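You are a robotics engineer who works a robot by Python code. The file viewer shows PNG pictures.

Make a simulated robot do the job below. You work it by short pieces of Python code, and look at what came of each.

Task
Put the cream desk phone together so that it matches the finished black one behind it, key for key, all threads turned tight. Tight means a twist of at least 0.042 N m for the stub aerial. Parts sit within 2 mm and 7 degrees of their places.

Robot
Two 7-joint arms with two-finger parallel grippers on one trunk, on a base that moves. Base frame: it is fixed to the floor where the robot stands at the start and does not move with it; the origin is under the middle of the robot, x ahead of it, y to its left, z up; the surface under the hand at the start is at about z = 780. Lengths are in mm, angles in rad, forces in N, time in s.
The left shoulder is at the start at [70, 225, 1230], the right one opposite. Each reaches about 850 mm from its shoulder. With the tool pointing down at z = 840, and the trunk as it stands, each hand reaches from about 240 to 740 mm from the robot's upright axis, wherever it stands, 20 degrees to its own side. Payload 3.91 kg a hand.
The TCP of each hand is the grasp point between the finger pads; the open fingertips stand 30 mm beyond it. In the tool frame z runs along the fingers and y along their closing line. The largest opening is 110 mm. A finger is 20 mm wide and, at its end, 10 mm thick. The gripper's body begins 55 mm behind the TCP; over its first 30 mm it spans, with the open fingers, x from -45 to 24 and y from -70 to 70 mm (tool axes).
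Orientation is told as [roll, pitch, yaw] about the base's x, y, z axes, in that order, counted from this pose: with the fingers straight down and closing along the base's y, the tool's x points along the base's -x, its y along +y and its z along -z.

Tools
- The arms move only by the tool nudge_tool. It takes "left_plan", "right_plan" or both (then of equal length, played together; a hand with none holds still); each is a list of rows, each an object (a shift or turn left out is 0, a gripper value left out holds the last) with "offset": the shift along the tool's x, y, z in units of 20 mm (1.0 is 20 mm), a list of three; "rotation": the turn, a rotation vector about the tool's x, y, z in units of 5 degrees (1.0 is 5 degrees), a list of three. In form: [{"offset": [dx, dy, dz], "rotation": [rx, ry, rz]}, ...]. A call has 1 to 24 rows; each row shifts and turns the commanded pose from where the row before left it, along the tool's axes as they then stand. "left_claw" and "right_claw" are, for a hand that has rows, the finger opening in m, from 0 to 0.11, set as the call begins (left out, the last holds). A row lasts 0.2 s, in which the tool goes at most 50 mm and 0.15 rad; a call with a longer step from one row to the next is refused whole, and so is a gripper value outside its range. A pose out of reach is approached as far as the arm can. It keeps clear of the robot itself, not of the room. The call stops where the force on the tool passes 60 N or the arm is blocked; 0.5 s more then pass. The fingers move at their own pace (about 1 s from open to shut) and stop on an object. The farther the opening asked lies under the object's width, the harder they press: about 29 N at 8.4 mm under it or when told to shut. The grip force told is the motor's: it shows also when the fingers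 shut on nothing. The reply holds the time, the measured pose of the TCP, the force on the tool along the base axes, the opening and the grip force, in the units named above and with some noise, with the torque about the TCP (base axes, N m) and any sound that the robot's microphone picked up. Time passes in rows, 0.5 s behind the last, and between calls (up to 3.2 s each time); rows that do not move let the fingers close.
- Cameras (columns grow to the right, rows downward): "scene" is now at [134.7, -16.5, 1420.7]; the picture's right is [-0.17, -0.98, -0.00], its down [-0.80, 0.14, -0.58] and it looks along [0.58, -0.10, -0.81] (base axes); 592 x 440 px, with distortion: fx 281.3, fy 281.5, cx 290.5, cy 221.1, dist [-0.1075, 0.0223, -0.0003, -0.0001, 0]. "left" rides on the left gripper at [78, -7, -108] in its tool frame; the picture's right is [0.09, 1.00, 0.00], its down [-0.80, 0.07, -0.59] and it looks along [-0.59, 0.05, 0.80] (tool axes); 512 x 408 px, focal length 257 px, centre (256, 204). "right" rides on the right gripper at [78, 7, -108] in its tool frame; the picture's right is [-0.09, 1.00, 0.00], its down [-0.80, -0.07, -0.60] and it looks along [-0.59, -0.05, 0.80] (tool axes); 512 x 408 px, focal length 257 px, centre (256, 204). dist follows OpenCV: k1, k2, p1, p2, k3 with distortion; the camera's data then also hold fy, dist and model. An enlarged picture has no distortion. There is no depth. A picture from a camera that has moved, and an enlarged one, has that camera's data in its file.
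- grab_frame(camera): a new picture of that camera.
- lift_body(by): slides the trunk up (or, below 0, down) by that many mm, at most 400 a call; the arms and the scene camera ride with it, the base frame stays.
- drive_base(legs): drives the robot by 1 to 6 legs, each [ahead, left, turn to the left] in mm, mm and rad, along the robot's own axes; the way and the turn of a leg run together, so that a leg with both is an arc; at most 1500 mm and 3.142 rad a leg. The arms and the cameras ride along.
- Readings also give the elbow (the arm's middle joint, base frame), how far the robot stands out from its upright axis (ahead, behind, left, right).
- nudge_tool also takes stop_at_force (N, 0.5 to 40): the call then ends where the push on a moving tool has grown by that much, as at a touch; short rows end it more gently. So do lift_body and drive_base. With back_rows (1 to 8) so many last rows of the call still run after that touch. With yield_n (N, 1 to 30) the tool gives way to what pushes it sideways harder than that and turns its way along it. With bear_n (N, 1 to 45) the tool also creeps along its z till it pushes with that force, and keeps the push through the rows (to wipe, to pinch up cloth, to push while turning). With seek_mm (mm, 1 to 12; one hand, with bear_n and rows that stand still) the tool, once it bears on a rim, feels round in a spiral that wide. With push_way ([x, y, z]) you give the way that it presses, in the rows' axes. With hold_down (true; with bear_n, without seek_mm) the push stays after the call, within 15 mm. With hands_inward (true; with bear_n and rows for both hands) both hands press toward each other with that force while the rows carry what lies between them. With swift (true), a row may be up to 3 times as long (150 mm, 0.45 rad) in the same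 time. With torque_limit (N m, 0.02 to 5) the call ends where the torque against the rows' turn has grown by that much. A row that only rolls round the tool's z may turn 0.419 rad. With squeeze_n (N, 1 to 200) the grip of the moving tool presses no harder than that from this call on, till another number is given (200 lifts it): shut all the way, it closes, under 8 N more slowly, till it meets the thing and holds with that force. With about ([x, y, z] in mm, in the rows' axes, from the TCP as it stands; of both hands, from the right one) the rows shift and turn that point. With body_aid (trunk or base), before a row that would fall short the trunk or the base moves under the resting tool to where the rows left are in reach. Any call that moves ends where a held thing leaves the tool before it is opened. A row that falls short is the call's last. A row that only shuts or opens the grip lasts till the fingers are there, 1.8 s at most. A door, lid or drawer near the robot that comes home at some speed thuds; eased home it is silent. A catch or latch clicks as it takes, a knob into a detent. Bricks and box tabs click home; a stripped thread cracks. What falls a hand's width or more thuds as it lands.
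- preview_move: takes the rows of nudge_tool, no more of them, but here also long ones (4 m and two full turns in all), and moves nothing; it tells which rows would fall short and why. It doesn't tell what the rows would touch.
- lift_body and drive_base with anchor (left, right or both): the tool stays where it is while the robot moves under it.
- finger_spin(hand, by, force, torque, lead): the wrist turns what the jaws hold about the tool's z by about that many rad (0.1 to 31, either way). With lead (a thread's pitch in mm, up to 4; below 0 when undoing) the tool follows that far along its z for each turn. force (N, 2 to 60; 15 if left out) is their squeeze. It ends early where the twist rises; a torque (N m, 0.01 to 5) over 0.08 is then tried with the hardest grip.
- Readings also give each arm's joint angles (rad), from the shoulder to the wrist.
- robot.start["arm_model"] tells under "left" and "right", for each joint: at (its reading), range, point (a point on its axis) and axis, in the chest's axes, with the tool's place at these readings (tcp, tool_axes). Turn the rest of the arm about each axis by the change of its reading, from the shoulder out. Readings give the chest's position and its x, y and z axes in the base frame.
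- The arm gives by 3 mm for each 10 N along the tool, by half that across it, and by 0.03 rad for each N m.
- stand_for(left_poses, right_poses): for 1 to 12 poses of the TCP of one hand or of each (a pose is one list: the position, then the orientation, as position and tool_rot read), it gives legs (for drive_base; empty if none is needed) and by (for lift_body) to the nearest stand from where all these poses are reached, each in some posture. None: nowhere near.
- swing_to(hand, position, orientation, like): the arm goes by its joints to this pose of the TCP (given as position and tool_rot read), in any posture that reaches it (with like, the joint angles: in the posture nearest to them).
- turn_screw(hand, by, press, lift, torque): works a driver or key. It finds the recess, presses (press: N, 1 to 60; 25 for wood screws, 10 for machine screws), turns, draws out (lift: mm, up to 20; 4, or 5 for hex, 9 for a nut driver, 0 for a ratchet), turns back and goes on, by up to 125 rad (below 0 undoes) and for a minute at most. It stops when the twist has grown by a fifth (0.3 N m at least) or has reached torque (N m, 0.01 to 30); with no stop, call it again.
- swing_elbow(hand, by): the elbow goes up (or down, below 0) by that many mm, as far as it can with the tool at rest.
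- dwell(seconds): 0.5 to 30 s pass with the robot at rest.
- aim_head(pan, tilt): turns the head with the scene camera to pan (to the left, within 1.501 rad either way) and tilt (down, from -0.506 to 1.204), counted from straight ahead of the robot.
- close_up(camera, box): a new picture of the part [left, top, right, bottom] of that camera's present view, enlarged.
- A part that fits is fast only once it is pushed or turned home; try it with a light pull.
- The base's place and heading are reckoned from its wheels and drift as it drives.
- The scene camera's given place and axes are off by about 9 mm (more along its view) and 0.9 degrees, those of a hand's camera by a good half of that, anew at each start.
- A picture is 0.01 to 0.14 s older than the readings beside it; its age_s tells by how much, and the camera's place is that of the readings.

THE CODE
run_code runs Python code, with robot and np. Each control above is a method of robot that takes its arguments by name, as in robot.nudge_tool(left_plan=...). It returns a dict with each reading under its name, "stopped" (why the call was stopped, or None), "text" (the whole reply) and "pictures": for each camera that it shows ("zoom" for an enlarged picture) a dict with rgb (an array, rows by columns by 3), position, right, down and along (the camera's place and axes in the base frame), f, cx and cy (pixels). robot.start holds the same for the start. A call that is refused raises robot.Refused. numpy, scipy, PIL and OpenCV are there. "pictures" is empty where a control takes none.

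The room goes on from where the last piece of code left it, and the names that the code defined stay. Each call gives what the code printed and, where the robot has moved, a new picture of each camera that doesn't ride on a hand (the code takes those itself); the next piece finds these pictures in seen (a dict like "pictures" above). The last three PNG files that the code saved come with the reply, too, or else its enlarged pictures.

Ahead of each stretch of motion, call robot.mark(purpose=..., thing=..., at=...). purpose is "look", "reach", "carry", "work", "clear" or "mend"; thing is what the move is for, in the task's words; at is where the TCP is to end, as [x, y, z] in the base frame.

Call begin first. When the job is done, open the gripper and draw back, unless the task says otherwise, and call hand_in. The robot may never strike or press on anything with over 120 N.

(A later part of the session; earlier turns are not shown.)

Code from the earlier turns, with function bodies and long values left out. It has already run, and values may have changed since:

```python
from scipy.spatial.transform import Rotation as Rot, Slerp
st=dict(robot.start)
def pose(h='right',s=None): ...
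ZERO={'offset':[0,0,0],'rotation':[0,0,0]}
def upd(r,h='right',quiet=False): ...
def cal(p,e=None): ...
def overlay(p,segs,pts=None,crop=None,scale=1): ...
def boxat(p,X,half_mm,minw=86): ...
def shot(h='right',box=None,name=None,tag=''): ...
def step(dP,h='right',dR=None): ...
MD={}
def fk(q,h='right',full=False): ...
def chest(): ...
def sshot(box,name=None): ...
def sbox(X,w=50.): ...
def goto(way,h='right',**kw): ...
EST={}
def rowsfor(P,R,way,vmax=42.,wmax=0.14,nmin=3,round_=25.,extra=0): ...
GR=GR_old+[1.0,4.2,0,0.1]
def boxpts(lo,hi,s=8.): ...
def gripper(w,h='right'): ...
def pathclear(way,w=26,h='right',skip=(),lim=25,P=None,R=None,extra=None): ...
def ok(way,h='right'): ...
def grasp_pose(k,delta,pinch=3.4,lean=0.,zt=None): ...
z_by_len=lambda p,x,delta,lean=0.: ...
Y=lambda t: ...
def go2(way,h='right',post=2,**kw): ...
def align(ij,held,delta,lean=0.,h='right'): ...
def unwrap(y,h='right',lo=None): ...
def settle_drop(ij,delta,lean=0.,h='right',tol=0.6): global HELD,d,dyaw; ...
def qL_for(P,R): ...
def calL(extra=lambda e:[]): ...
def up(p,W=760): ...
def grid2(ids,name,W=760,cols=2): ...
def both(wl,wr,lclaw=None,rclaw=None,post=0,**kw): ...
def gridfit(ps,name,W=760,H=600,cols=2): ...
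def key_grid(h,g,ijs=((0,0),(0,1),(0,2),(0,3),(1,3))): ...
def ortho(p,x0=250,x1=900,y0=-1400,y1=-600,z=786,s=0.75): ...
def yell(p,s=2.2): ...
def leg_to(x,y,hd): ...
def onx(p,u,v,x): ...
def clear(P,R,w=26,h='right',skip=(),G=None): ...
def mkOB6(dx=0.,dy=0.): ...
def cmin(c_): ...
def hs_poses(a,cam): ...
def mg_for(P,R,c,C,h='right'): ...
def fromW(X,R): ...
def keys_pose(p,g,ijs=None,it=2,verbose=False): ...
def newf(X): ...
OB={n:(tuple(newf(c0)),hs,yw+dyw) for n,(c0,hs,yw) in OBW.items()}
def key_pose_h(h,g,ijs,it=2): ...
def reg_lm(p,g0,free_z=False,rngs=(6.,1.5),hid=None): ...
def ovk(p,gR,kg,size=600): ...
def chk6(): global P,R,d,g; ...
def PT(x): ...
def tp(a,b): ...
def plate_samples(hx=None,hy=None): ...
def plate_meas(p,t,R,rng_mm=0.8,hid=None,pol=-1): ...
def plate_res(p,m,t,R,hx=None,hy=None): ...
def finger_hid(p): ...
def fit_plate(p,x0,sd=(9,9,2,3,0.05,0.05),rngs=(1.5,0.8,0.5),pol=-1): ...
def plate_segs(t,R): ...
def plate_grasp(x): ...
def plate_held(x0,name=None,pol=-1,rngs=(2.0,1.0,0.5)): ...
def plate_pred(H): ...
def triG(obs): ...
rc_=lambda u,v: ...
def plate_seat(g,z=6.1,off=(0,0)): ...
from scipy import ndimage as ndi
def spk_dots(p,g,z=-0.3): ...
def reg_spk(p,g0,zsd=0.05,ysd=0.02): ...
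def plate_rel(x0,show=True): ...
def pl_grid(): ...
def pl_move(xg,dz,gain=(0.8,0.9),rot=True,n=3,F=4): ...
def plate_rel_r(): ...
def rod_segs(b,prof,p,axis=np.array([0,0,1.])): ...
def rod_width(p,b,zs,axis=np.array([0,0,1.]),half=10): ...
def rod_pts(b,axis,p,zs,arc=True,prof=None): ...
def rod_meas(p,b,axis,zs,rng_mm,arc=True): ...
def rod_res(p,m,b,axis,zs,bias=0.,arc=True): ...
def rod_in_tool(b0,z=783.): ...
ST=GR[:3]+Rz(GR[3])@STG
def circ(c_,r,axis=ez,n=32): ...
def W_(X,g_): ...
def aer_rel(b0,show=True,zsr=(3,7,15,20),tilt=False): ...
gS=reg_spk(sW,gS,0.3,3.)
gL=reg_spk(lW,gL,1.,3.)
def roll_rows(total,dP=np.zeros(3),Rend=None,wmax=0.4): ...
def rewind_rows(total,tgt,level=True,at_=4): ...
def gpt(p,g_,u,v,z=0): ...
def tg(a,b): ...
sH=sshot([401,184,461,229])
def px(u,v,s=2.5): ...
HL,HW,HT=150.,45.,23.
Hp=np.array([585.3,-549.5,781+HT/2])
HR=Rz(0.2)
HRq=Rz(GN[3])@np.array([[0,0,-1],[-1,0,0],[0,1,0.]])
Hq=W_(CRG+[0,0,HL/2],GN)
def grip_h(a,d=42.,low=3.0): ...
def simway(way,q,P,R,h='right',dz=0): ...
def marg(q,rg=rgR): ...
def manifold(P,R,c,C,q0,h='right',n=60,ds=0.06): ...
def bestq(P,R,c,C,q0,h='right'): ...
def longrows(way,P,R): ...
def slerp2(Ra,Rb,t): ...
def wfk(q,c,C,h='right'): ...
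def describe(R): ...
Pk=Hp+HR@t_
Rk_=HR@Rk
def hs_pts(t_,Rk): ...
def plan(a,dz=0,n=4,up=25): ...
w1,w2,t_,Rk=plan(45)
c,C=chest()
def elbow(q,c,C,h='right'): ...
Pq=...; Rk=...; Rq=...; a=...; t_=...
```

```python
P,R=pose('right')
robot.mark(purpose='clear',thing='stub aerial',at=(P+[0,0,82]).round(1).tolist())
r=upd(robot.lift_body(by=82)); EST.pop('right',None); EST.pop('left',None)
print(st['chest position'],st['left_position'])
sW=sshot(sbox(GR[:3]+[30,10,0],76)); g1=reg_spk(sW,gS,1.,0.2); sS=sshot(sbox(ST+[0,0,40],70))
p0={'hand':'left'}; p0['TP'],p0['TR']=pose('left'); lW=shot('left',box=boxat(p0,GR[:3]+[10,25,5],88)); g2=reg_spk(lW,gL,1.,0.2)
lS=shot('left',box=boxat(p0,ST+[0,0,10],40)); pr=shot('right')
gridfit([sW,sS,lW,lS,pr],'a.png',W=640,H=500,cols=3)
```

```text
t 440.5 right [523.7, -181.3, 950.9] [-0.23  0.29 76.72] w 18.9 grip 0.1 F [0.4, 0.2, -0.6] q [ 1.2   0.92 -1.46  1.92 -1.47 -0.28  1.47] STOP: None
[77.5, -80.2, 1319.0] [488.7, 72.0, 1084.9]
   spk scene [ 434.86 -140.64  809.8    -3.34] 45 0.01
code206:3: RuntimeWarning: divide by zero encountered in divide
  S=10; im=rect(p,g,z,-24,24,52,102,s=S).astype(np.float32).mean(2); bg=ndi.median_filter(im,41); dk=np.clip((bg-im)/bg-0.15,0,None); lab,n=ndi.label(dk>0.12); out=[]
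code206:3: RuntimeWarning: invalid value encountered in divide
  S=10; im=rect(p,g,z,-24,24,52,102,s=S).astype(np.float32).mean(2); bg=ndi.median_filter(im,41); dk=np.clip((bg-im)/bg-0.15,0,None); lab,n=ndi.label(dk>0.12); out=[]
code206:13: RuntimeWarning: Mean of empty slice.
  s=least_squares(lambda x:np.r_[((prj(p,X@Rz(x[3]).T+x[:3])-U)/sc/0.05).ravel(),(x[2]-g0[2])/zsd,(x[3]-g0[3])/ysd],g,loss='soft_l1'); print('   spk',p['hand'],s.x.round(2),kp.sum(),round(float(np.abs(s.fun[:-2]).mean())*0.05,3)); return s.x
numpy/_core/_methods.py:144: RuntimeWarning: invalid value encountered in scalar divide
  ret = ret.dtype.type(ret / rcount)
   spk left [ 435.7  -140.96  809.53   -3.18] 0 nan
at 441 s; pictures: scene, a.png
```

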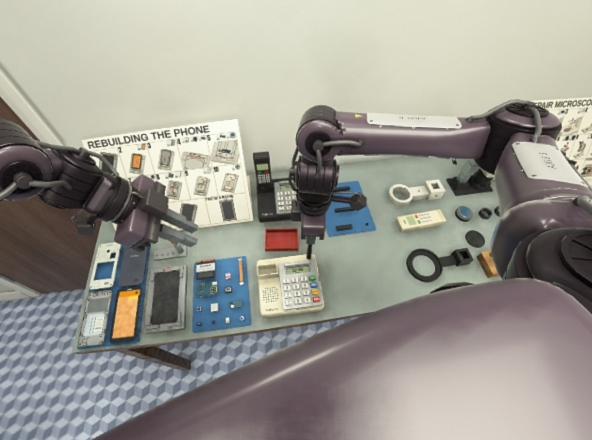

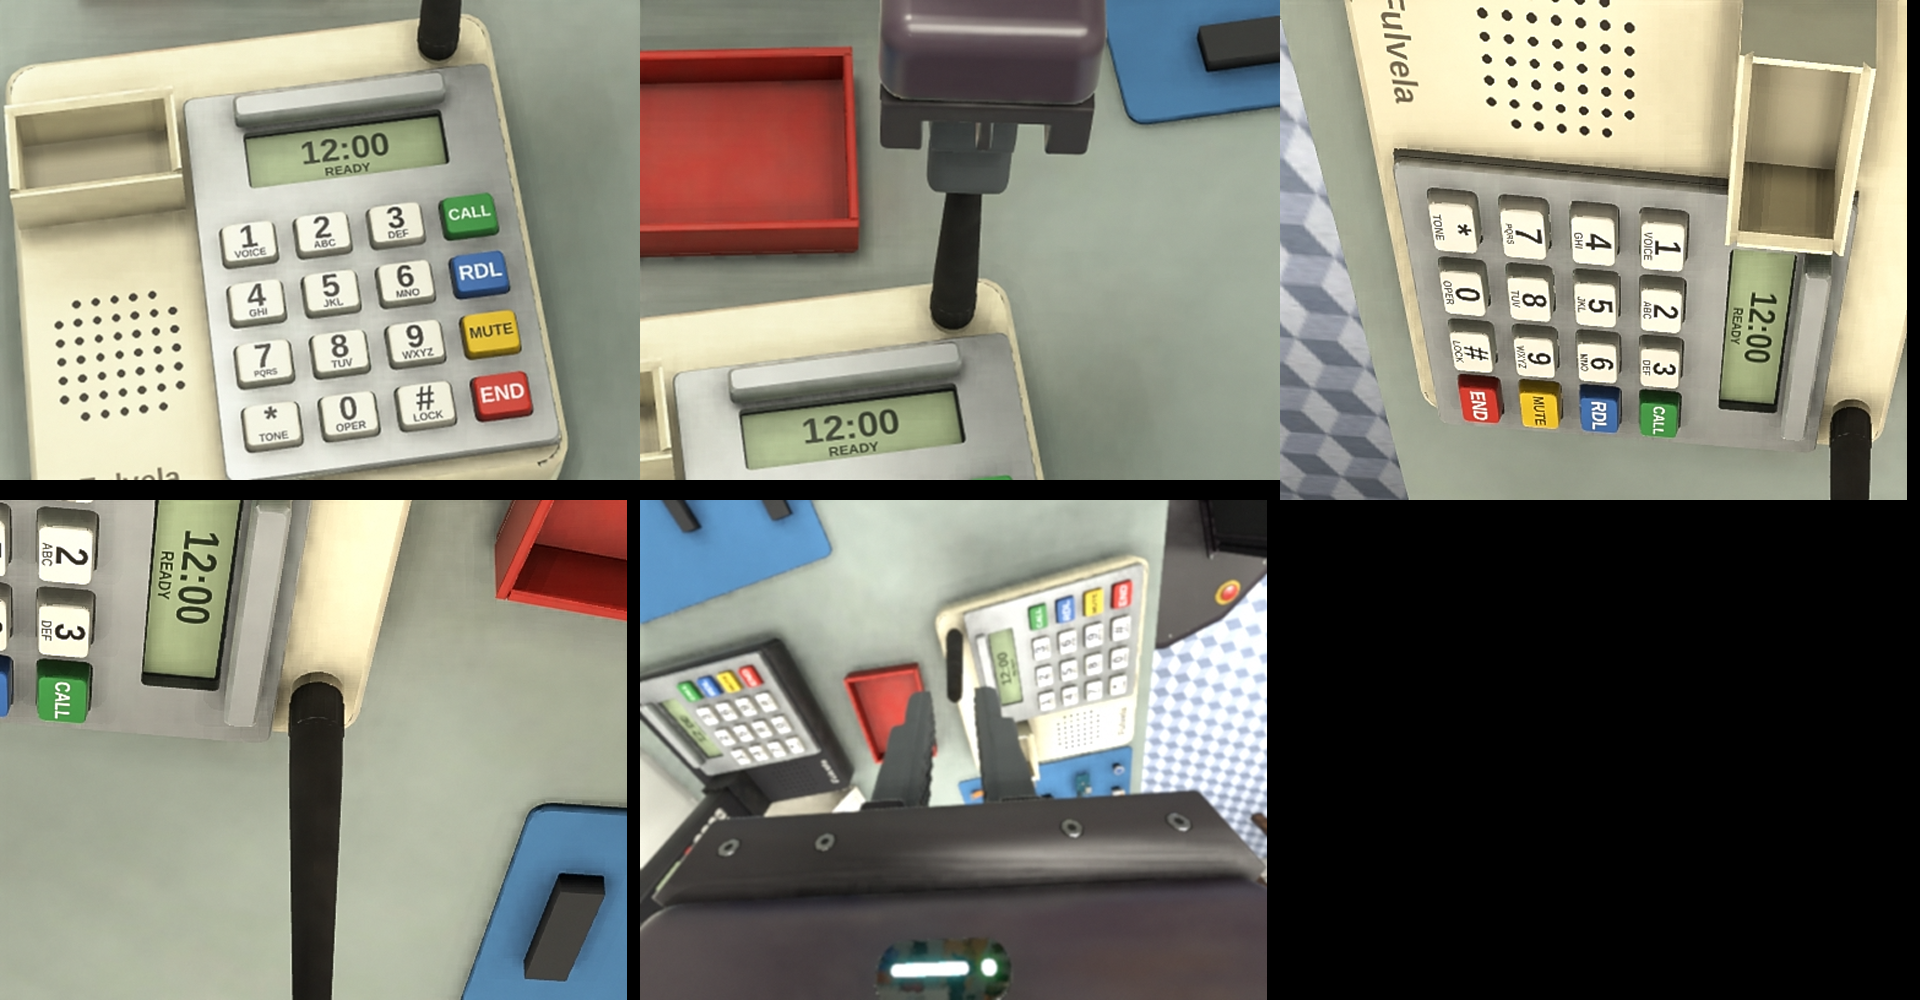

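```python
lW=shot('left',box=boxat(p0,W_([30,70,5],GR),70)); g2=reg_spk(lW,gL,1.,0.2)
a=48; t_,Rk=grip_h(a); Pk=Hp+HR@t_; Rk_=HR@Rk; Pq=Hq+HRq@t_; Rq=HRq@Rk; c,C=chest(); P,R=pose('right')
Pa=Pk-Rk_[:,2]*40+[0,0,22]
m0,q0=bestq(P,R,c,C,st['right_joint angles']); ma,qa=bestq(Pa,Rk_,c,C,[1.3,0.7,-2.3,1.2,-1.3,-0.45,-2.2]); print(m0,ma,qa.round(2))
mids=[wfk(q0+(qa-q0)*t,c,C) for t in(0.15,0.4,0.7)]
w1=[(mids[0][0]*[1,1,0]+[0,0,958],mids[0][1]),(mids[1][0]+[0,0,25],mids[1][1]),(mids[2][0]+[0,0,15],mids[2][1]),(Pa,Rk_)]
for p,Rt in w1: print(p.round(0),describe(Rt))
print(cmin(pathclear(w1+[(Pk,Rk_)],w=66,lim=0)))
_,w2,_,_=plan(48,0)
print(robot.preview_move(right_plan=longrows(w1+[(Pk,Rk_)]+w2,P,R))['text'])
rows,sw=rowsfor(P,R,w1); print(len(rows),sw,ok(w1))
```

```text
spk left [ 434.94 -140.14  811.15   -3.17] 45 0.018
0.37 0.12 [ 1.42  0.7  -2.4   1.28 -1.34 -0.36 -2.09]
[ 542. -219.  958.] tilt 7 toward -84
[ 563. -288.  915.] tilt 18 toward -87
[ 578. -378.  880.] tilt 33 toward -89
[ 585. -466.  860.] tilt 48 toward -90
   clearance {}
{'handset': 10, 'ring': 31, 'aerial': 20}
48 0 margins 0.3 0.12 0.18 0.19
every row is in reach
24 True True
at 441 s; pictures: scene, 1061_zoom.png
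```

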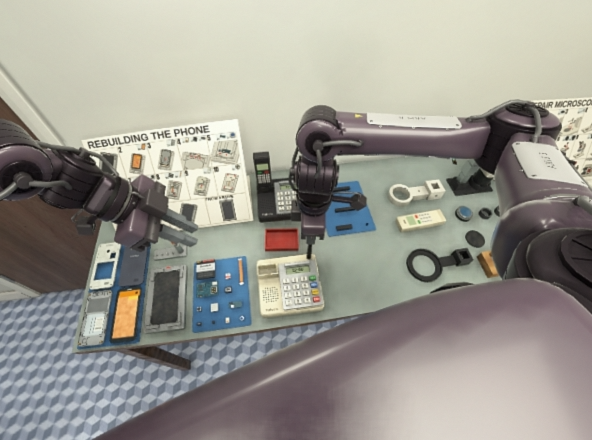

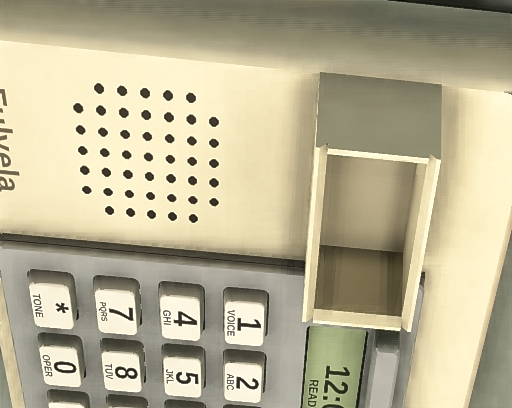

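```python
cl=[cmin(pathclear(w1,w=w_,lim=0)) for w_ in(19,40)]; print(cl)
if min(c_.get('aerial',99) for c_ in cl)>=7:
    robot.mark(purpose='reach',thing='handset',at=Pk.round(1).tolist())
    r=goto(w1,'right',claw=66)
    pr=shot('right'); print(describe(pose('right')[1]))
    pH=shot('right',box=boxat(pr,Hp+[0,0,11],70)); gridfit([pr,pH],'a.png',W=900,H=720)
```

```text
clearance {}
   clearance {}
[{'handset': 29, 'aerial': 9}, {'handset': 29, 'aerial': 12}]
t 445.8 right [582.3, -466.2, 860.0] [  0.06 -47.73 -90.18] w 66.2 grip 0.0 F [0.8, -0.3, 0.0] q [ 1.45  0.7  -2.44  1.33 -1.34 -0.34 -2.06] STOP: None
    ["right joints allow a turn about the tool's z of: [5.061, -0.873]"]
   err [-2.71 -0.53 -0.27]
tilt 48 toward -90
at 446 s; pictures: scene, a.png
```

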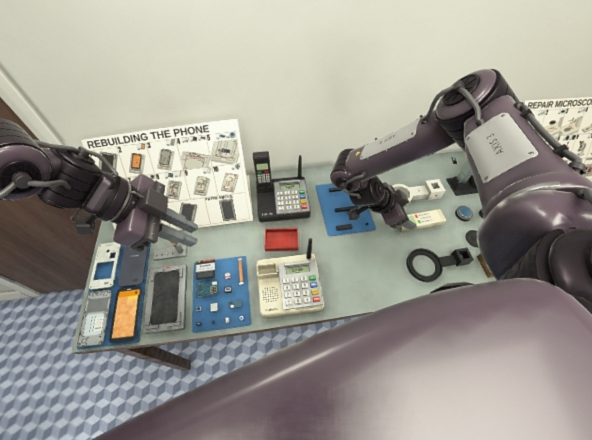

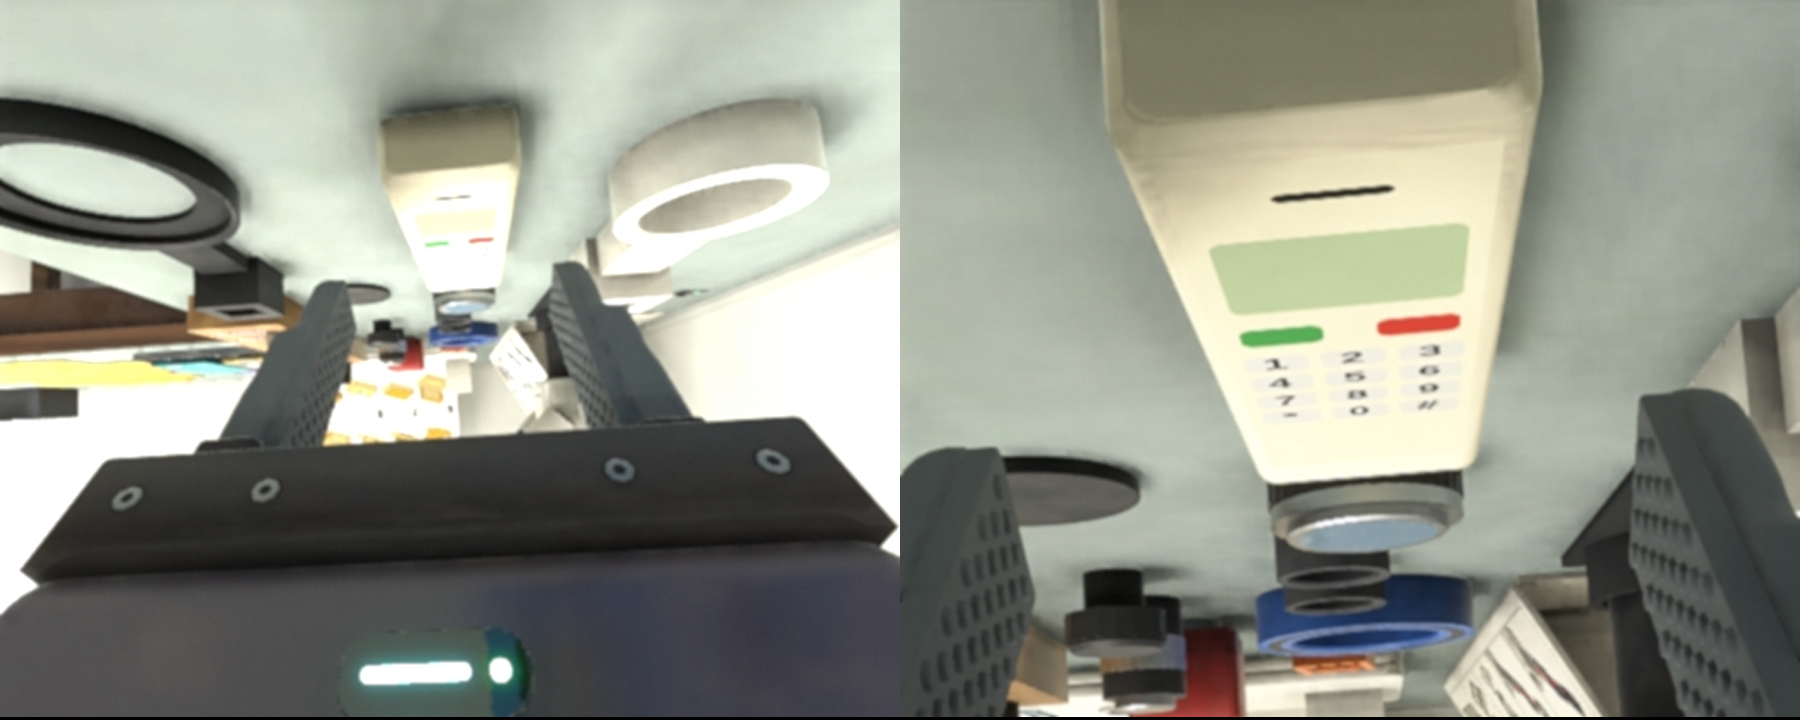

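```python
P,R=pose('right')
sG=sshot([305,160,425,250])
def boxsegs(lo,hi,P,R):
    cs=np.array([[x,y,z] for x in(lo[0],hi[0]) for y in(lo[1],hi[1]) for z in(lo[2],hi[2])],float)@R.T+P
    return [(cs[i],cs[j]) for i in range(8) for j in range(i+1,8) if bin(i^j).count('1')==1]
im1=overlay(sG,boxsegs([62,-13,-138],[106,27,-95],P,R),scale=1.6)
G=gripper(66)@Rk_.T+Pk; i=G[:,2].argsort()[:1]; cam=G[(G[:,1]>-420)&(G[:,2]<820)]; print(G[i],cam.min(0),cam.max(0))
sO=ortho(sG,x0=520,x1=800,y0=-520,y1=-190,z=786,s=2.5)
p0={'hand':'left'}; p0['TP'],p0['TR']=pose('left'); lG=shot('left',box=boxat(p0,P+R@[60,0,-100],160))
gridfit([im1,sO,overlay(lG,boxsegs([62,-13,-138],[106,27,-95],P,R))],'a.png',W=900,H=720)
```

```text
[[ 542.166 -511.146  784.   ]] [ 571.543 -373.54   796.299] [ 611.685 -332.469  818.098]
at 446 s; pictures: a.png
```

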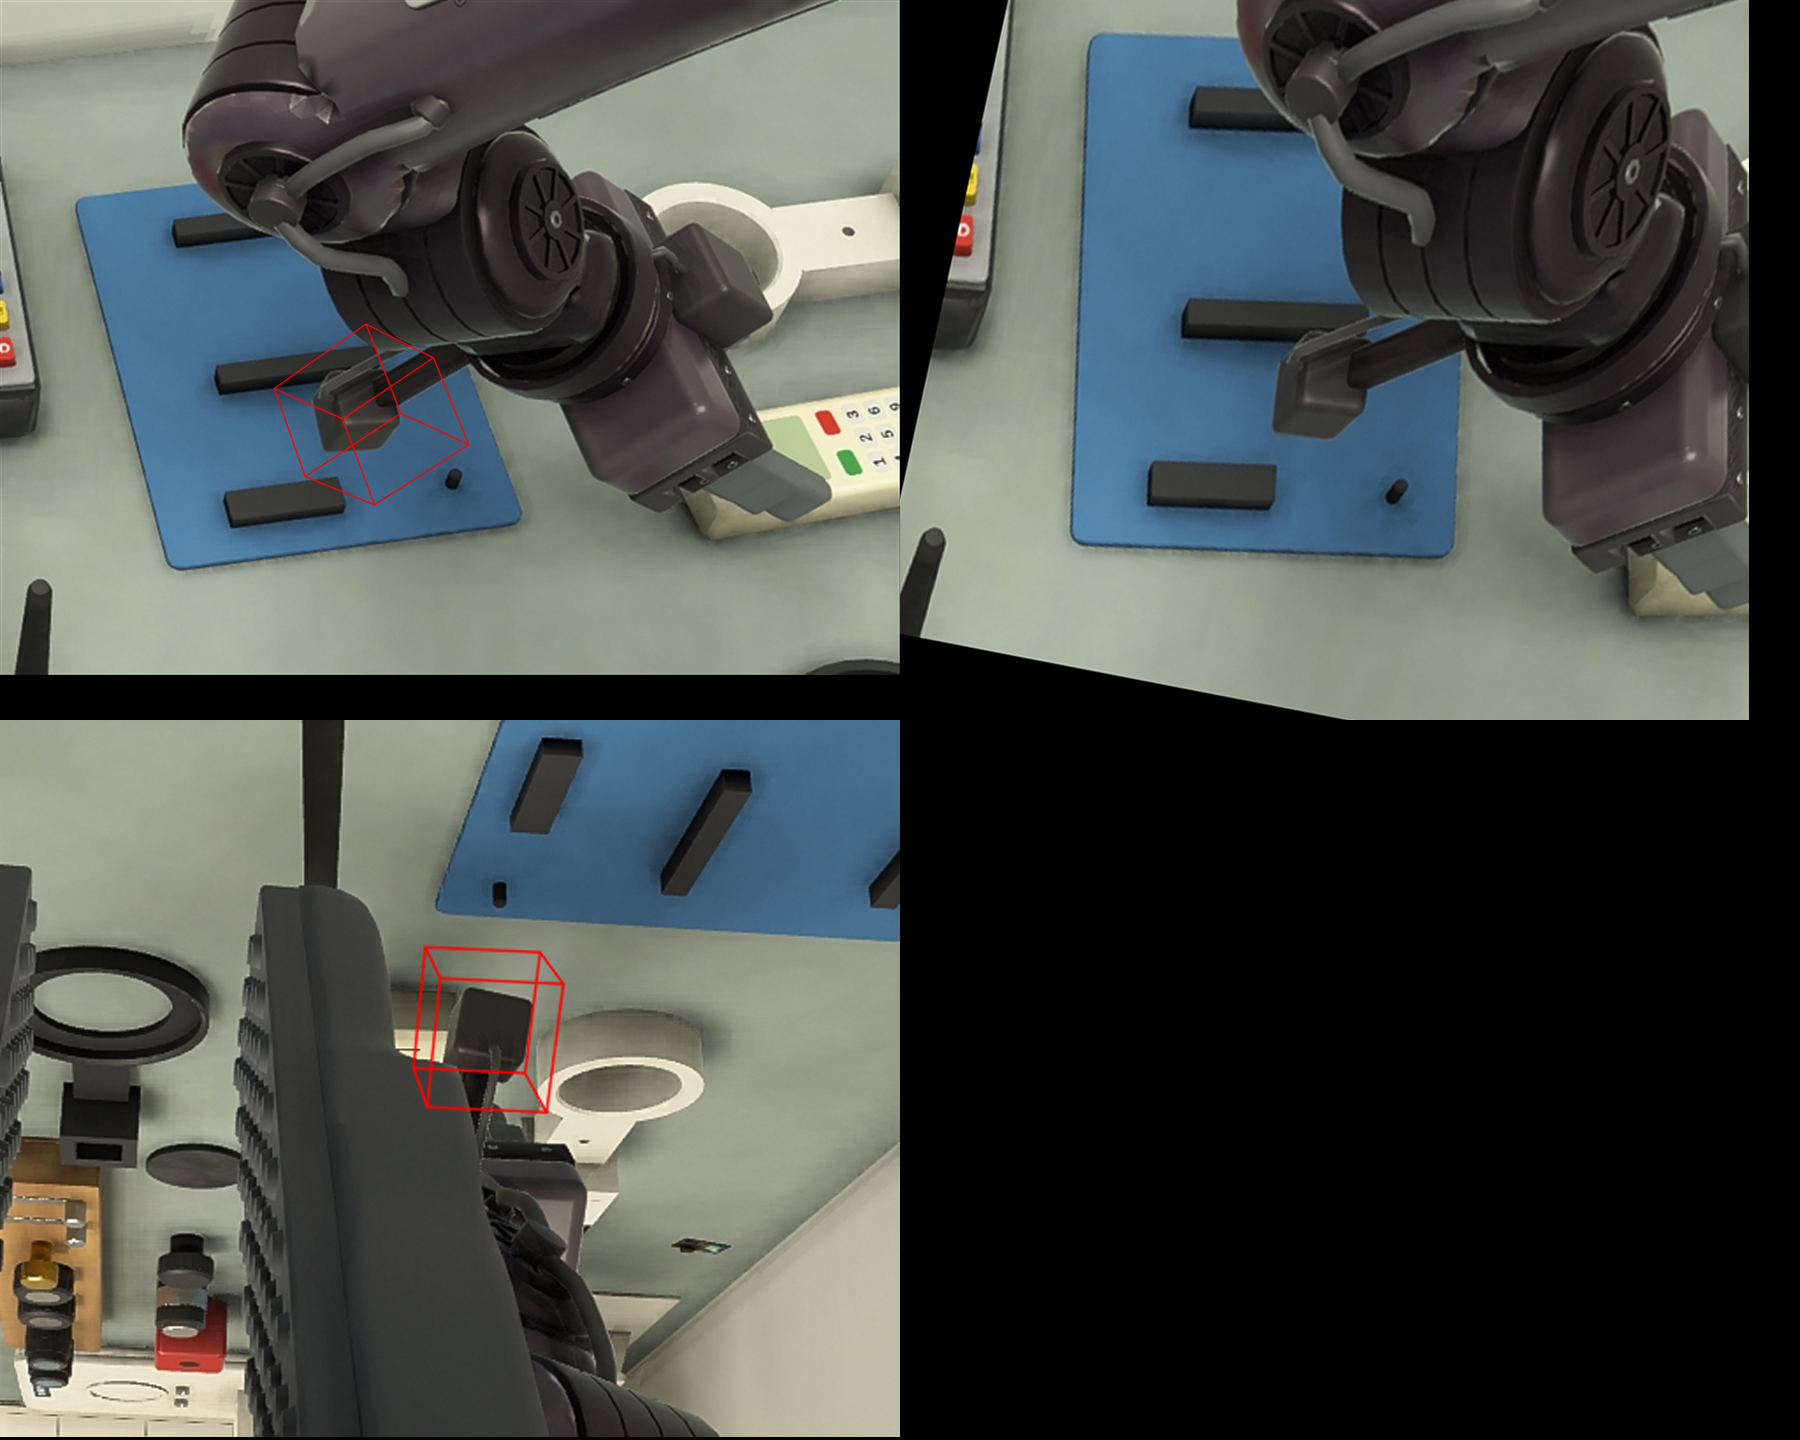

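```python
pH=shot('right',box=[196,48,316,172]); im=np.asarray(pH['rgb']).astype(np.uint8); print(im.shape)
def blobs_hs(p):
    im=np.asarray(p['rgb']).astype(np.float32); r_,g_,b_=im[...,0],im[...,1],im[...,2]; out={}
    for n,m in dict(red=(r_-g_>70)&(r_>150),green=(g_-r_>45)&(g_-b_>40),disp=(g_-r_>2)&(g_-b_>28)&(g_-r_<45)&(g_>150)).items():
        lab,k=ndi.label(ndi.binary_opening(m,iterations=1)); 
        if k==0: continue
        ar=ndi.sum(m,lab,range(1,k+1)); out[n]=lab==(ar.argmax()+1)
    return out
def plane_centroid(p,mask,z):
    v,u=np.nonzero(mask); q=cal(p); o=q['position']; D=np.stack([(u-q['cx'])/q['f'],(v-q['cy'])/q['f'],np.ones(len(u))],1)@np.stack([q['right'],q['down'],q['along']]); s=(z-o[2])/D[:,2]; X=o+D*s[:,None]; w=s**3
    return (X*w[:,None]).sum(0)/w.sum(),X
bR=blobs_hs(pH); bS=blobs_hs(sH)
for z in(802,803,804,805):
    print(z,{n:(plane_centroid(pH,bR[n],z)[0][:2].round(1).tolist(),plane_centroid(sH,bS[n],z)[0][:2].round(1).tolist()) for n in bR})
def hs_segs(Hp_,HR_,L=HL,W=HW,T=HT): return boxsegs([-W/2,-L/2,-T/2],[W/2,L/2,T/2],Hp_,HR_)
gridfit([overlay(pH,hs_segs(Hp,HR),scale=2),overlay(sH,hs_segs(Hp,HR),scale=2)],'a.png',W=950,H=820)
```

```text
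(408, 512, 3)
802 {'red': ([595.9, -540.9], [596.7, -536.4]), 'green': ([575.4, -541.1], [576.7, -536.6]), 'disp': ([585.5, -518.3], [586.6, -514.5])}
803 {'red': ([595.8, -538.1], [596.1, -535.7]), 'green': ([575.6, -538.3], [576.1, -535.9]), 'disp': ([585.5, -515.8], [586.0, -513.8])}
804 {'red': ([595.7, -535.3], [595.4, -534.9]), 'green': ([575.7, -535.5], [575.5, -535.1]), 'disp': ([585.6, -513.3], [585.3, -513.1])}
805 {'red': ([595.6, -532.5], [594.8, -534.2]), 'green': ([575.9, -532.7], [574.9, -534.4]), 'disp': ([585.6, -510.8], [584.7, -512.4])}
at 446 s; pictures: a.png
```

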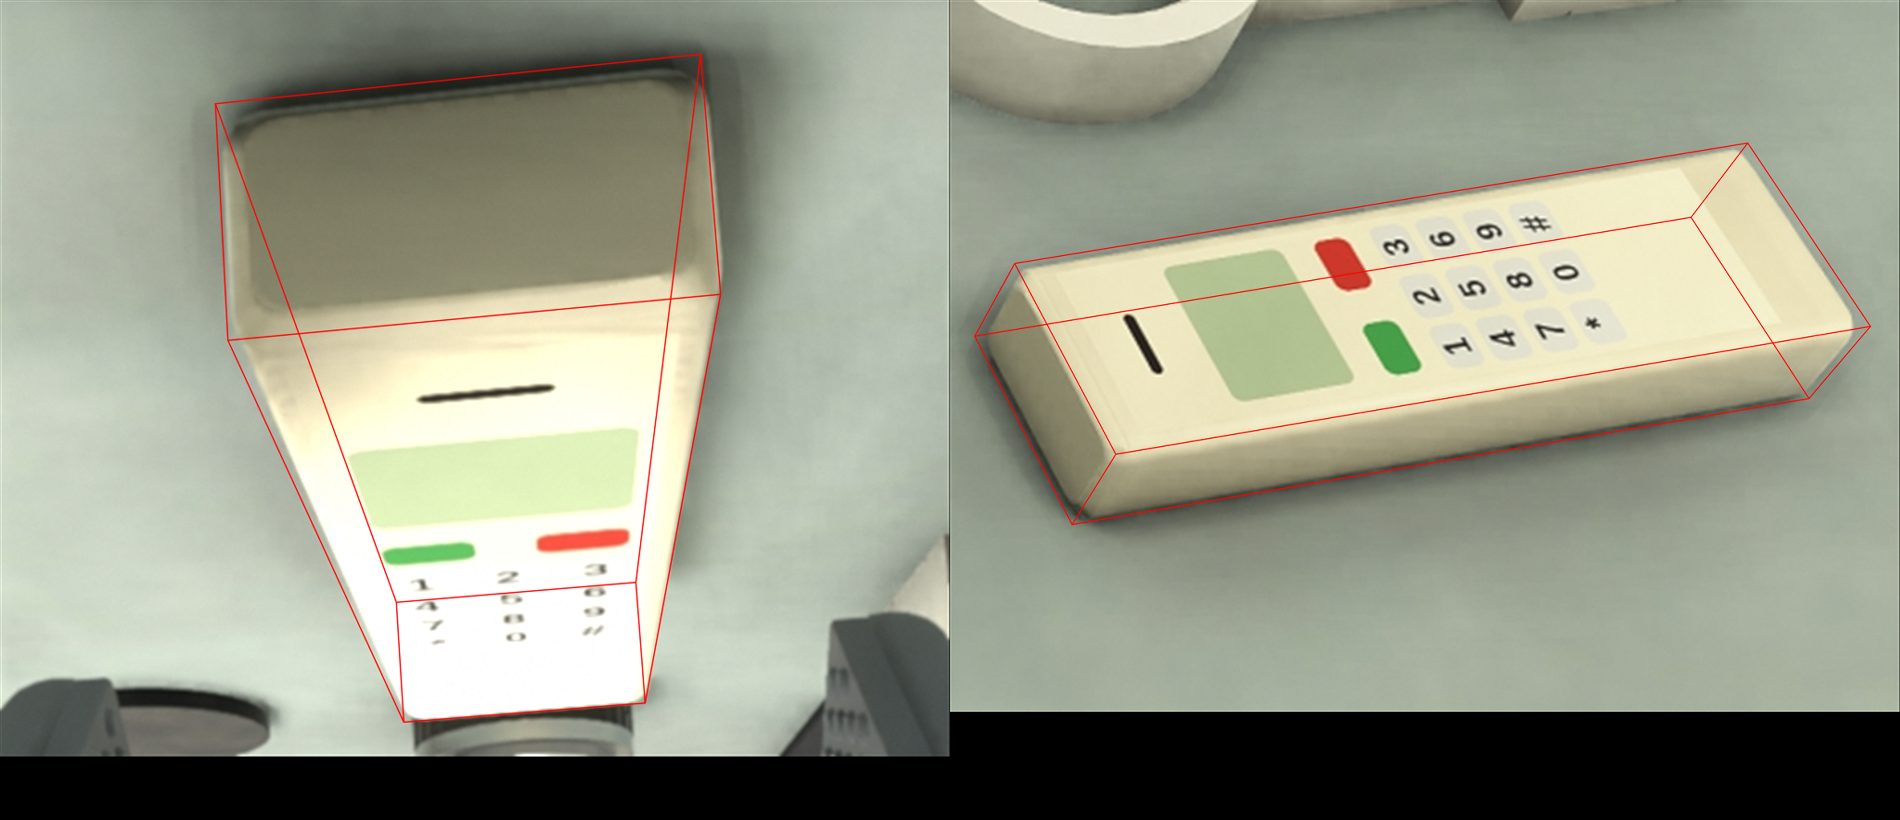

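```python
Hp=np.array([585.6,-549.6,792.6]); t_,Rk=grip_h(48,d=42.,low=4.0); Pk=Hp+HR@t_; Rk_=HR@Rk; print(Pk)
robot.mark(purpose='reach',thing='handset',at=Pk.round(1).tolist())
way=[(Pk+[0,6,18],Rk_),(Pk,Rk_)]
if ok(way):
    r=goto(way,'right',vmax=14,post=1)
    P,R=pose('right'); G=gripper(66)@R.T+P; print('lowest',G[:,2].min(), 'handset in tool',R.T@(Hp-P), 'nominal',-Rk.T@t_)
    pr=shot('right'); pH=shot('right',box=[146,60,366,235]); sG=sshot(sbox(Hp+[0,30,0],70))
    gridfit([overlay(pH,hs_segs(Hp,HR),scale=2),sG],'a.png',W=950,H=760)
```

```text
[ 585.407 -494.382  812.605]
t 447.4 right [584.7, -494.0, 813.6] [ -0.17 -48.19 -89.61] w 66.2 grip 0.0 F [-0.2, -0.2, -0.5] q [ 1.23  0.72 -2.26  1.12 -1.27 -0.45 -2.22] STOP: None
    ["right joints allow a turn about the tool's z of: [6.283, -0.873]"]
   err [-0.71  0.38  0.99]
lowest 786.0594459562552 handset in tool [-21.421   0.688  55.442] nominal [-22.081   0.     54.421]
at 447 s; pictures: scene, a.png
```

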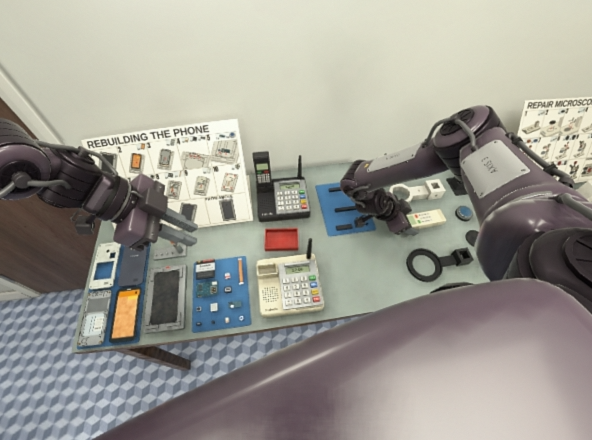

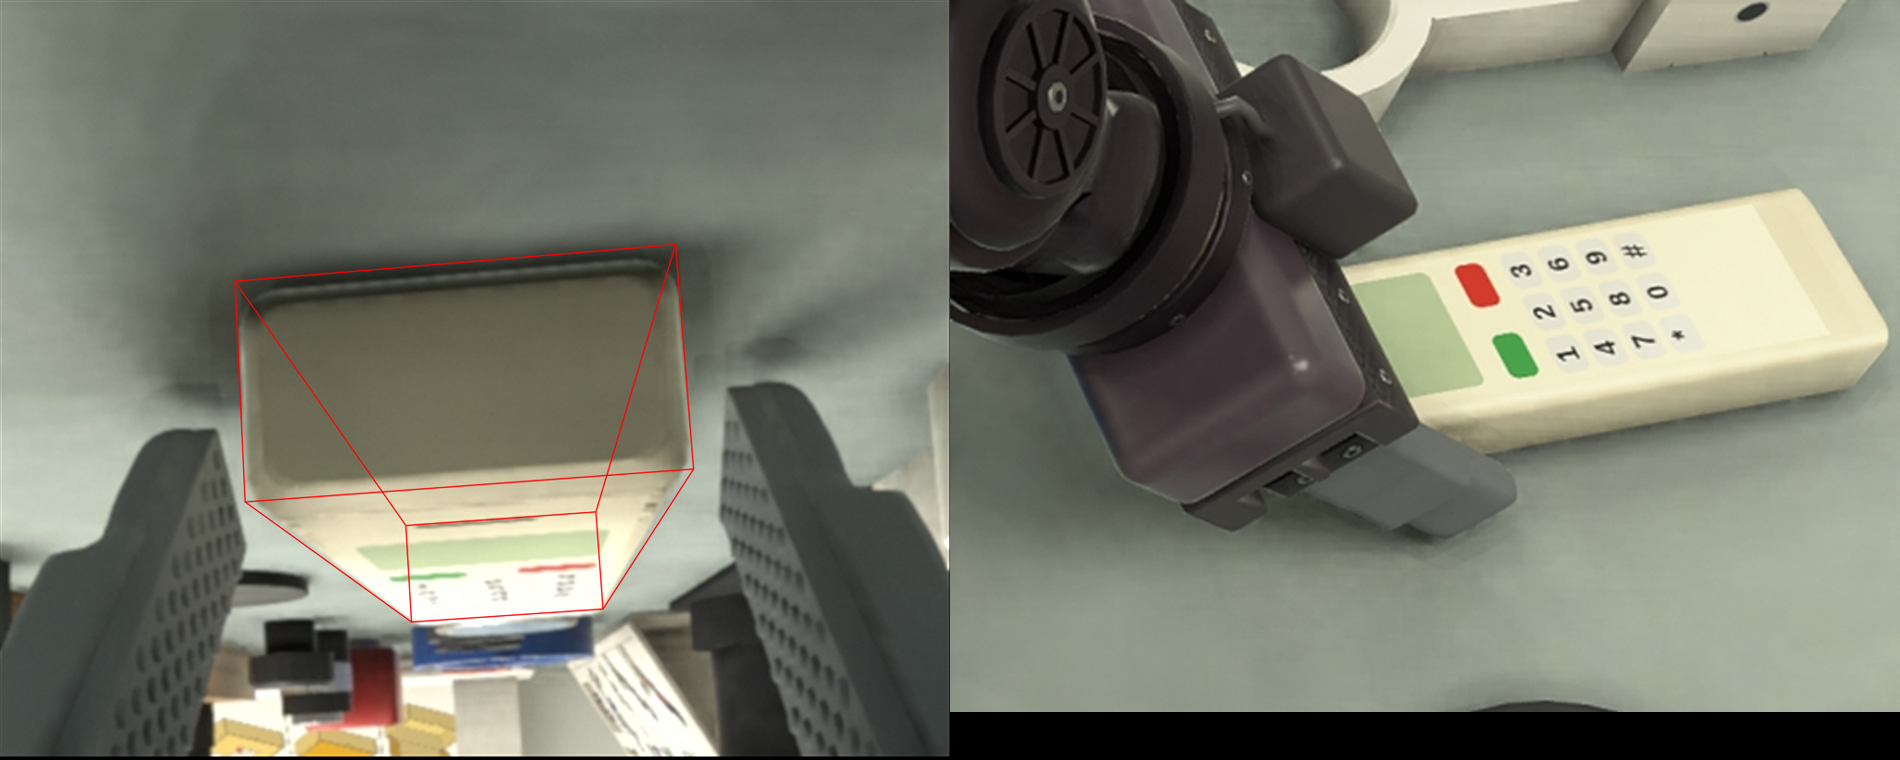

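```python
pH0=pH
robot.mark(purpose='reach',thing='handset',at=Pk.round(1).tolist())
r=upd(robot.nudge_tool(right_plan=[step([0.5,0,0])]+[ZERO]*5,right_claw=0.0,squeeze_n=28))
pH1=shot('right',box=[146,60,366,235]); sG=sshot(sbox(Hp+[0,30,0],70))
gridfit([overlay(pH1,hs_segs(Hp,HR),scale=2),overlay(sG,hs_segs(Hp,HR),scale=2)],'a.png',W=950,H=760)
```

```text
t 449.4 right [586.3, -494.1, 813.4] [ -0.11 -48.19 -89.67] w 45.1 grip 28.8 F [-1.8, 0.7, 0.8] q [ 1.23  0.72 -2.26  1.11 -1.27 -0.45 -2.22] STOP: None
    ["right joints allow a turn about the tool's z of: [6.283, -0.873]"]
at 449 s; pictures: scene, a.png
```

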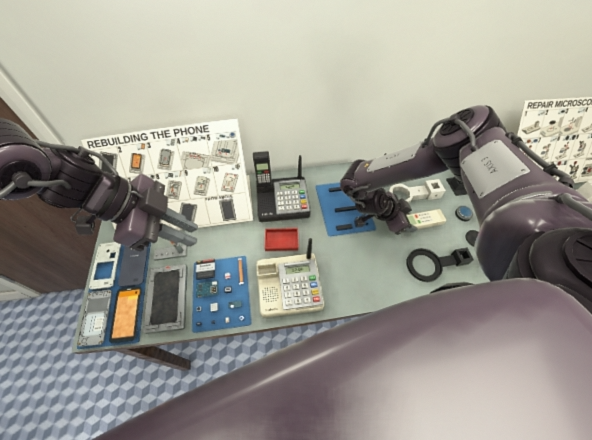

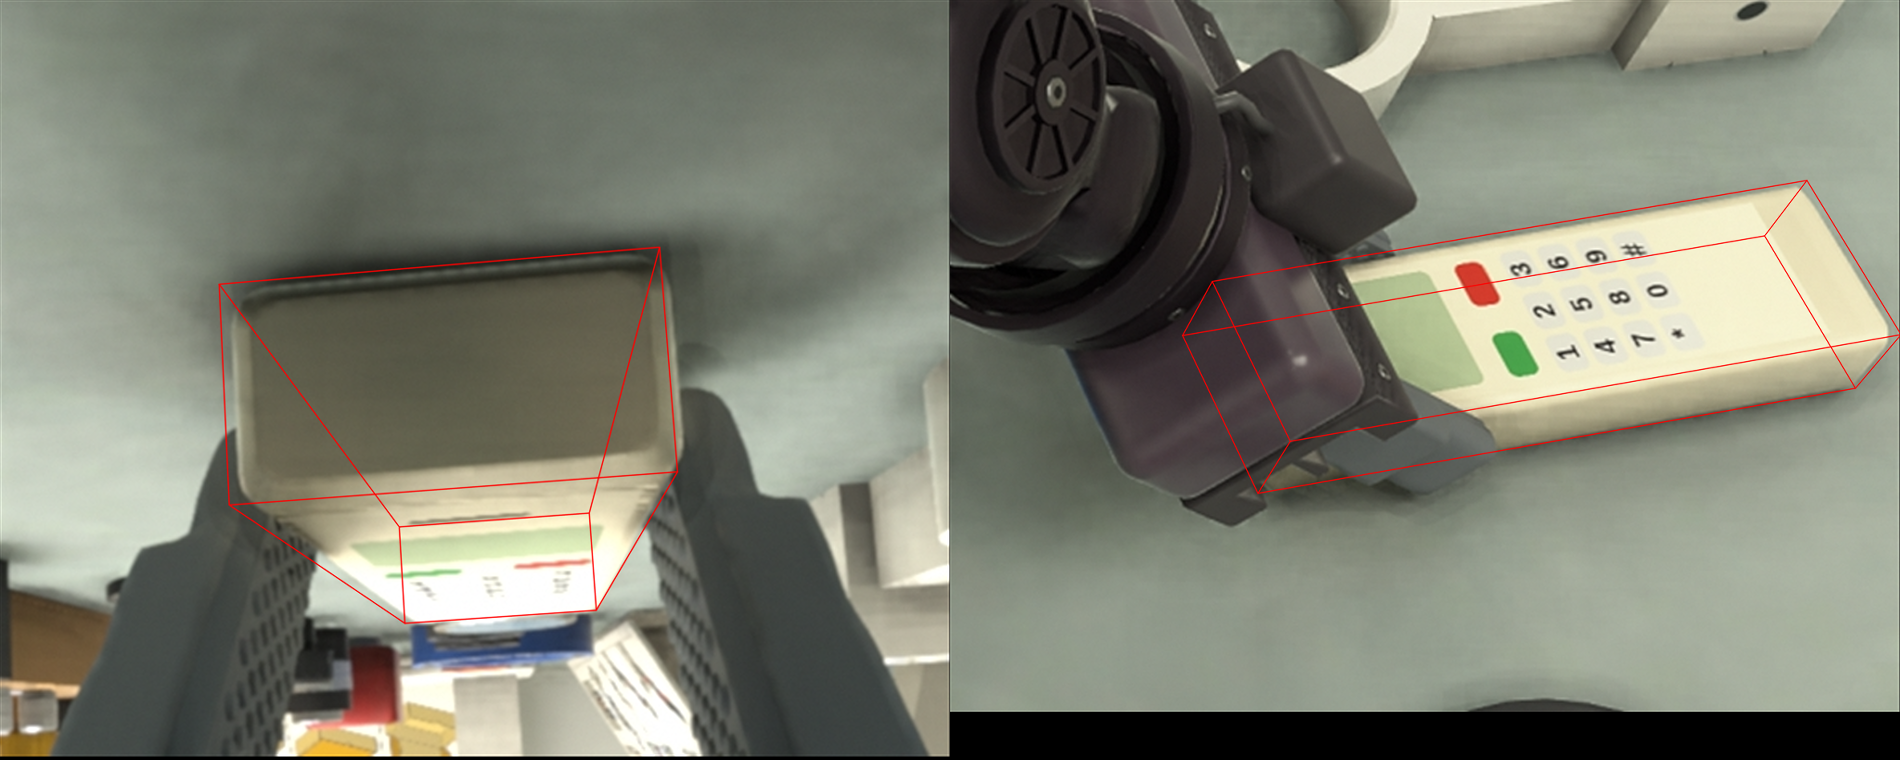

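```python
P,R=pose('right'); Pm=np.array([585.6,-494.1,812.9])
tH=R.T@(Hp-Pm); tH[1]=0; RH=R.T@HR; print(tH,np.degrees(Rot.from_matrix(RH@Rk).as_rotvec()))
def place_pose(Hq_,HRq_): Rq_=HRq_@RH.T; return Hq_-Rq_@tH,Rq_
Pq,Rq=place_pose(Hq,HRq); print(Pq,describe(Rq))
robot.mark(purpose='carry',thing='handset',at=Pq.round(1).tolist())
way=[(P+[2,6,40],R)]
if ok(way):
    r=goto(way,'right',vmax=16)
    P,R=pose('right'); pH2=shot('right',box=[146,60,366,235]); sG=sshot(sbox(P+R@tH,70))
    gridfit([overlay(pH2,hs_segs(P+R@tH,R@RH),scale=2),overlay(sG,hs_segs(P+R@tH,R@RH),scale=2)],'a.png',W=950,H=760)
```

```text
[-21.872   0.     54.899] [-0.016  0.186  0.088]
[479.443 -64.678 940.499] tilt 42 toward -3
t 450.7 right [589.1, -489.3, 852.2] [ -0.06 -48.07 -89.84] w 45.1 grip 29.2 F [0.0, -1.1, -1.6] q [ 1.34  0.79 -2.25  1.25 -1.36 -0.48 -2.19] STOP: None
    ["right joints allow a turn about the tool's z of: [5.236, -0.873]"]
   err [ 0.8 -1.2 -1.2]
at 451 s; pictures: scene, a.png
```

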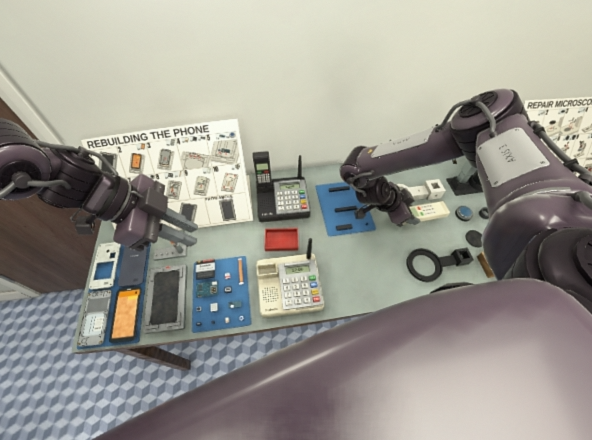

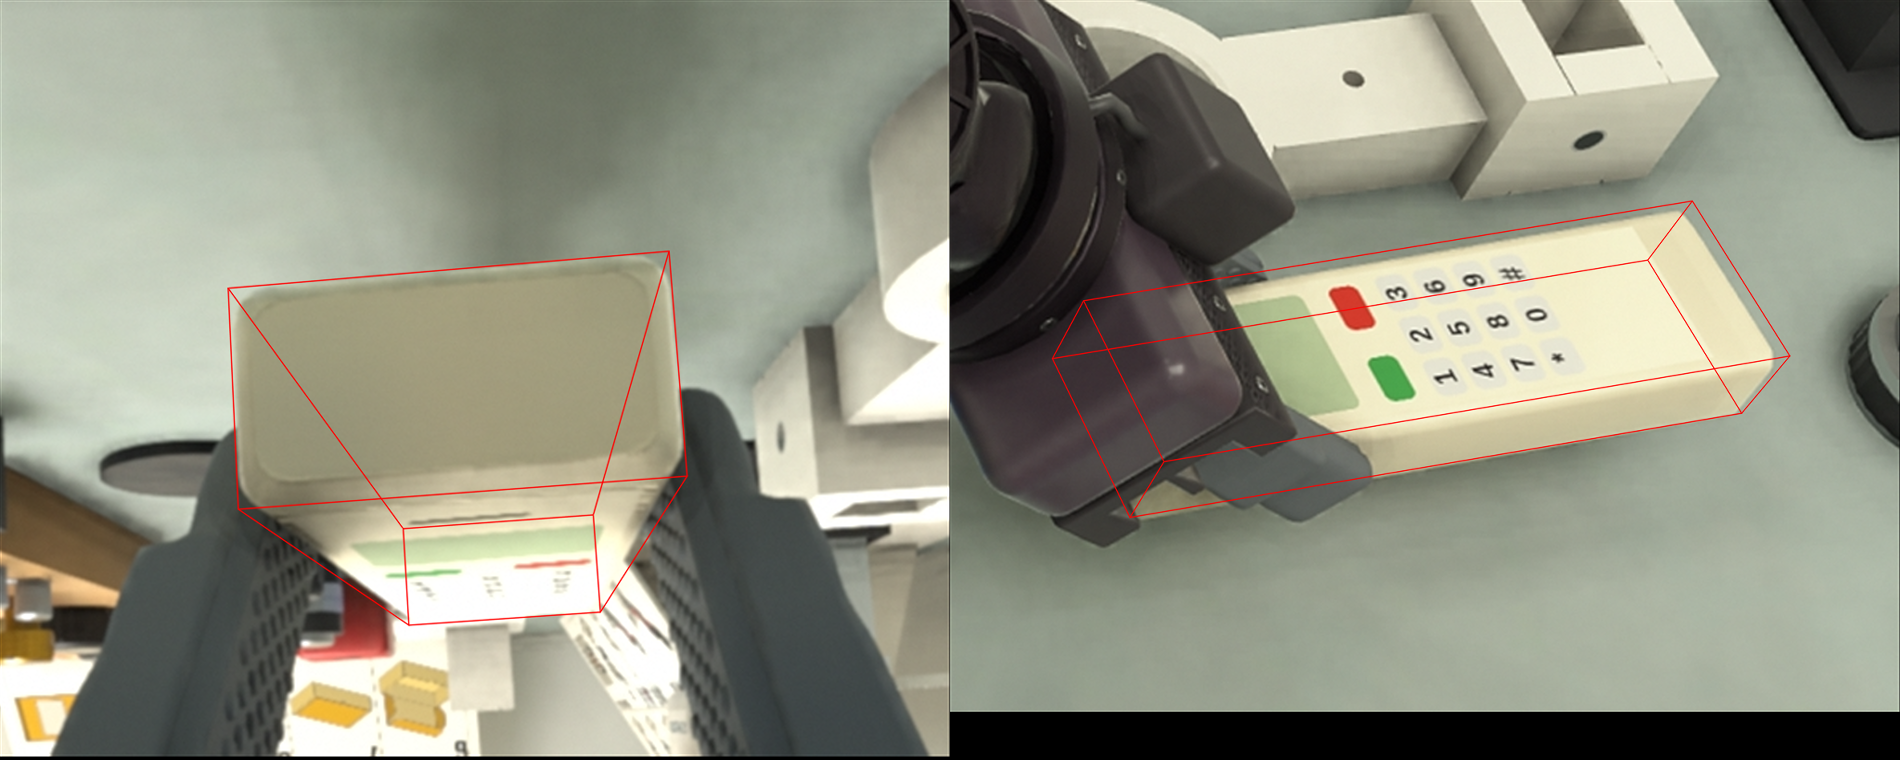

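```python
c,C=chest(); P,R=pose('right')
m1,q1=bestq(P,R,c,C,st['right_joint angles']); Pu=Pq+[0,0,40]; m2,q2=bestq(Pu,Rq,c,C,[1.8,-0.1,-2.4,2.1,-1.3,-0.6,1.0]); print(m1,m2)
w2=[]
for t,up in ((0.2,22),(0.4,34),(0.6,36),(0.8,30)):
    p,Rt=wfk(q1+(q2-q1)*t,c,C); w2.append((p+[0,0,up],Rt))
w2+=[(Pu+[6,-1,9],slerp2(w2[-1][1],Rq,0.92)),(Pu,Rq)]
HP=boxpts([-HW/2,-HL/2,-HT/2],[HW/2,HL/2,HT/2])@RH.T+tH
for p,Rt in w2: print(p.round(0),describe(Rt),'lowest',(HP@Rt.T+p)[:,2].min().round(0))
OB['aerial']=((523.,-180.3,810.),(8,8,102),0.)
cl=cmin(pathclear(w2,w=45,skip=('handset',),extra=HP,lim=0)); print(cl)
GLf=gripper(19,'left')@pose('left')[1].T+pose('left')[0]
from scipy.spatial import cKDTree
print('to left hand',[round(cKDTree(GLf).query(np.vstack([gripper(45),HP])@Rt.T+p)[0].min()) for p,Rt in w2[-3:]])
rows,sw=rowsfor(P,R,w2,vmax=40,wmax=0.125); print(len(rows),sw)
if ok(w2) and min(cl.values())>=10:
    robot.mark(purpose='carry',thing='handset',at=Pq.round(1).tolist())
    r=goto(w2,'right',vmax=40,wmax=0.125)
    P,R=pose('right'); pH3=shot('right',box=[146,60,366,235]); pr=shot('right')
    p0={'hand':'left'}; p0['TP'],p0['TR']=pose('left'); lW=shot('left',box=boxat(p0,W_([30,75,25],GR),80)); sG=sshot(sbox(W_([40,70,20],GR),70))
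    gridfit([overlay(pH3,hs_segs(P+R@tH,R@RH),scale=2),pr,overlay(lW,hs_segs(P+R@tH,R@RH),scale=2),sG],'a.png',W=900,H=720)
```

```text
0.15 0.19
[ 620. -348.  891.] tilt 42 toward -71 lowest 826.0
[ 614. -227.  933.] tilt 39 toward -50 lowest 835.0
[ 580. -136.  969.] tilt 38 toward -31 lowest 846.0
[531. -82. 991.] tilt 40 toward -15 lowest 857.0
[485. -66. 989.] tilt 42 toward -4 lowest 858.0
[479. -65. 980.] tilt 42 toward -3 lowest 850.0
   clearance {}
{'cradle': 14, 'phone': 39, 'keys': 31, 'stud': 40, 'ridge': 34, 'aerial': 16}
to left hand [50, 52, 56]
20 False
t 455.8 right [477.4, -63.9, 979.3] [  0.4   41.83 177.39] w 45.1 grip 29.2 F [0.6, 0.0, -1.1] q [ 1.91 -0.17 -2.35  2.14 -1.32 -0.53  1.07] STOP: None
    ["right joints allow a turn about the tool's z of: [1.92, -1.222]"]
   err [-2.04  0.78 -1.2 ]
at 456 s; pictures: scene, a.png
```

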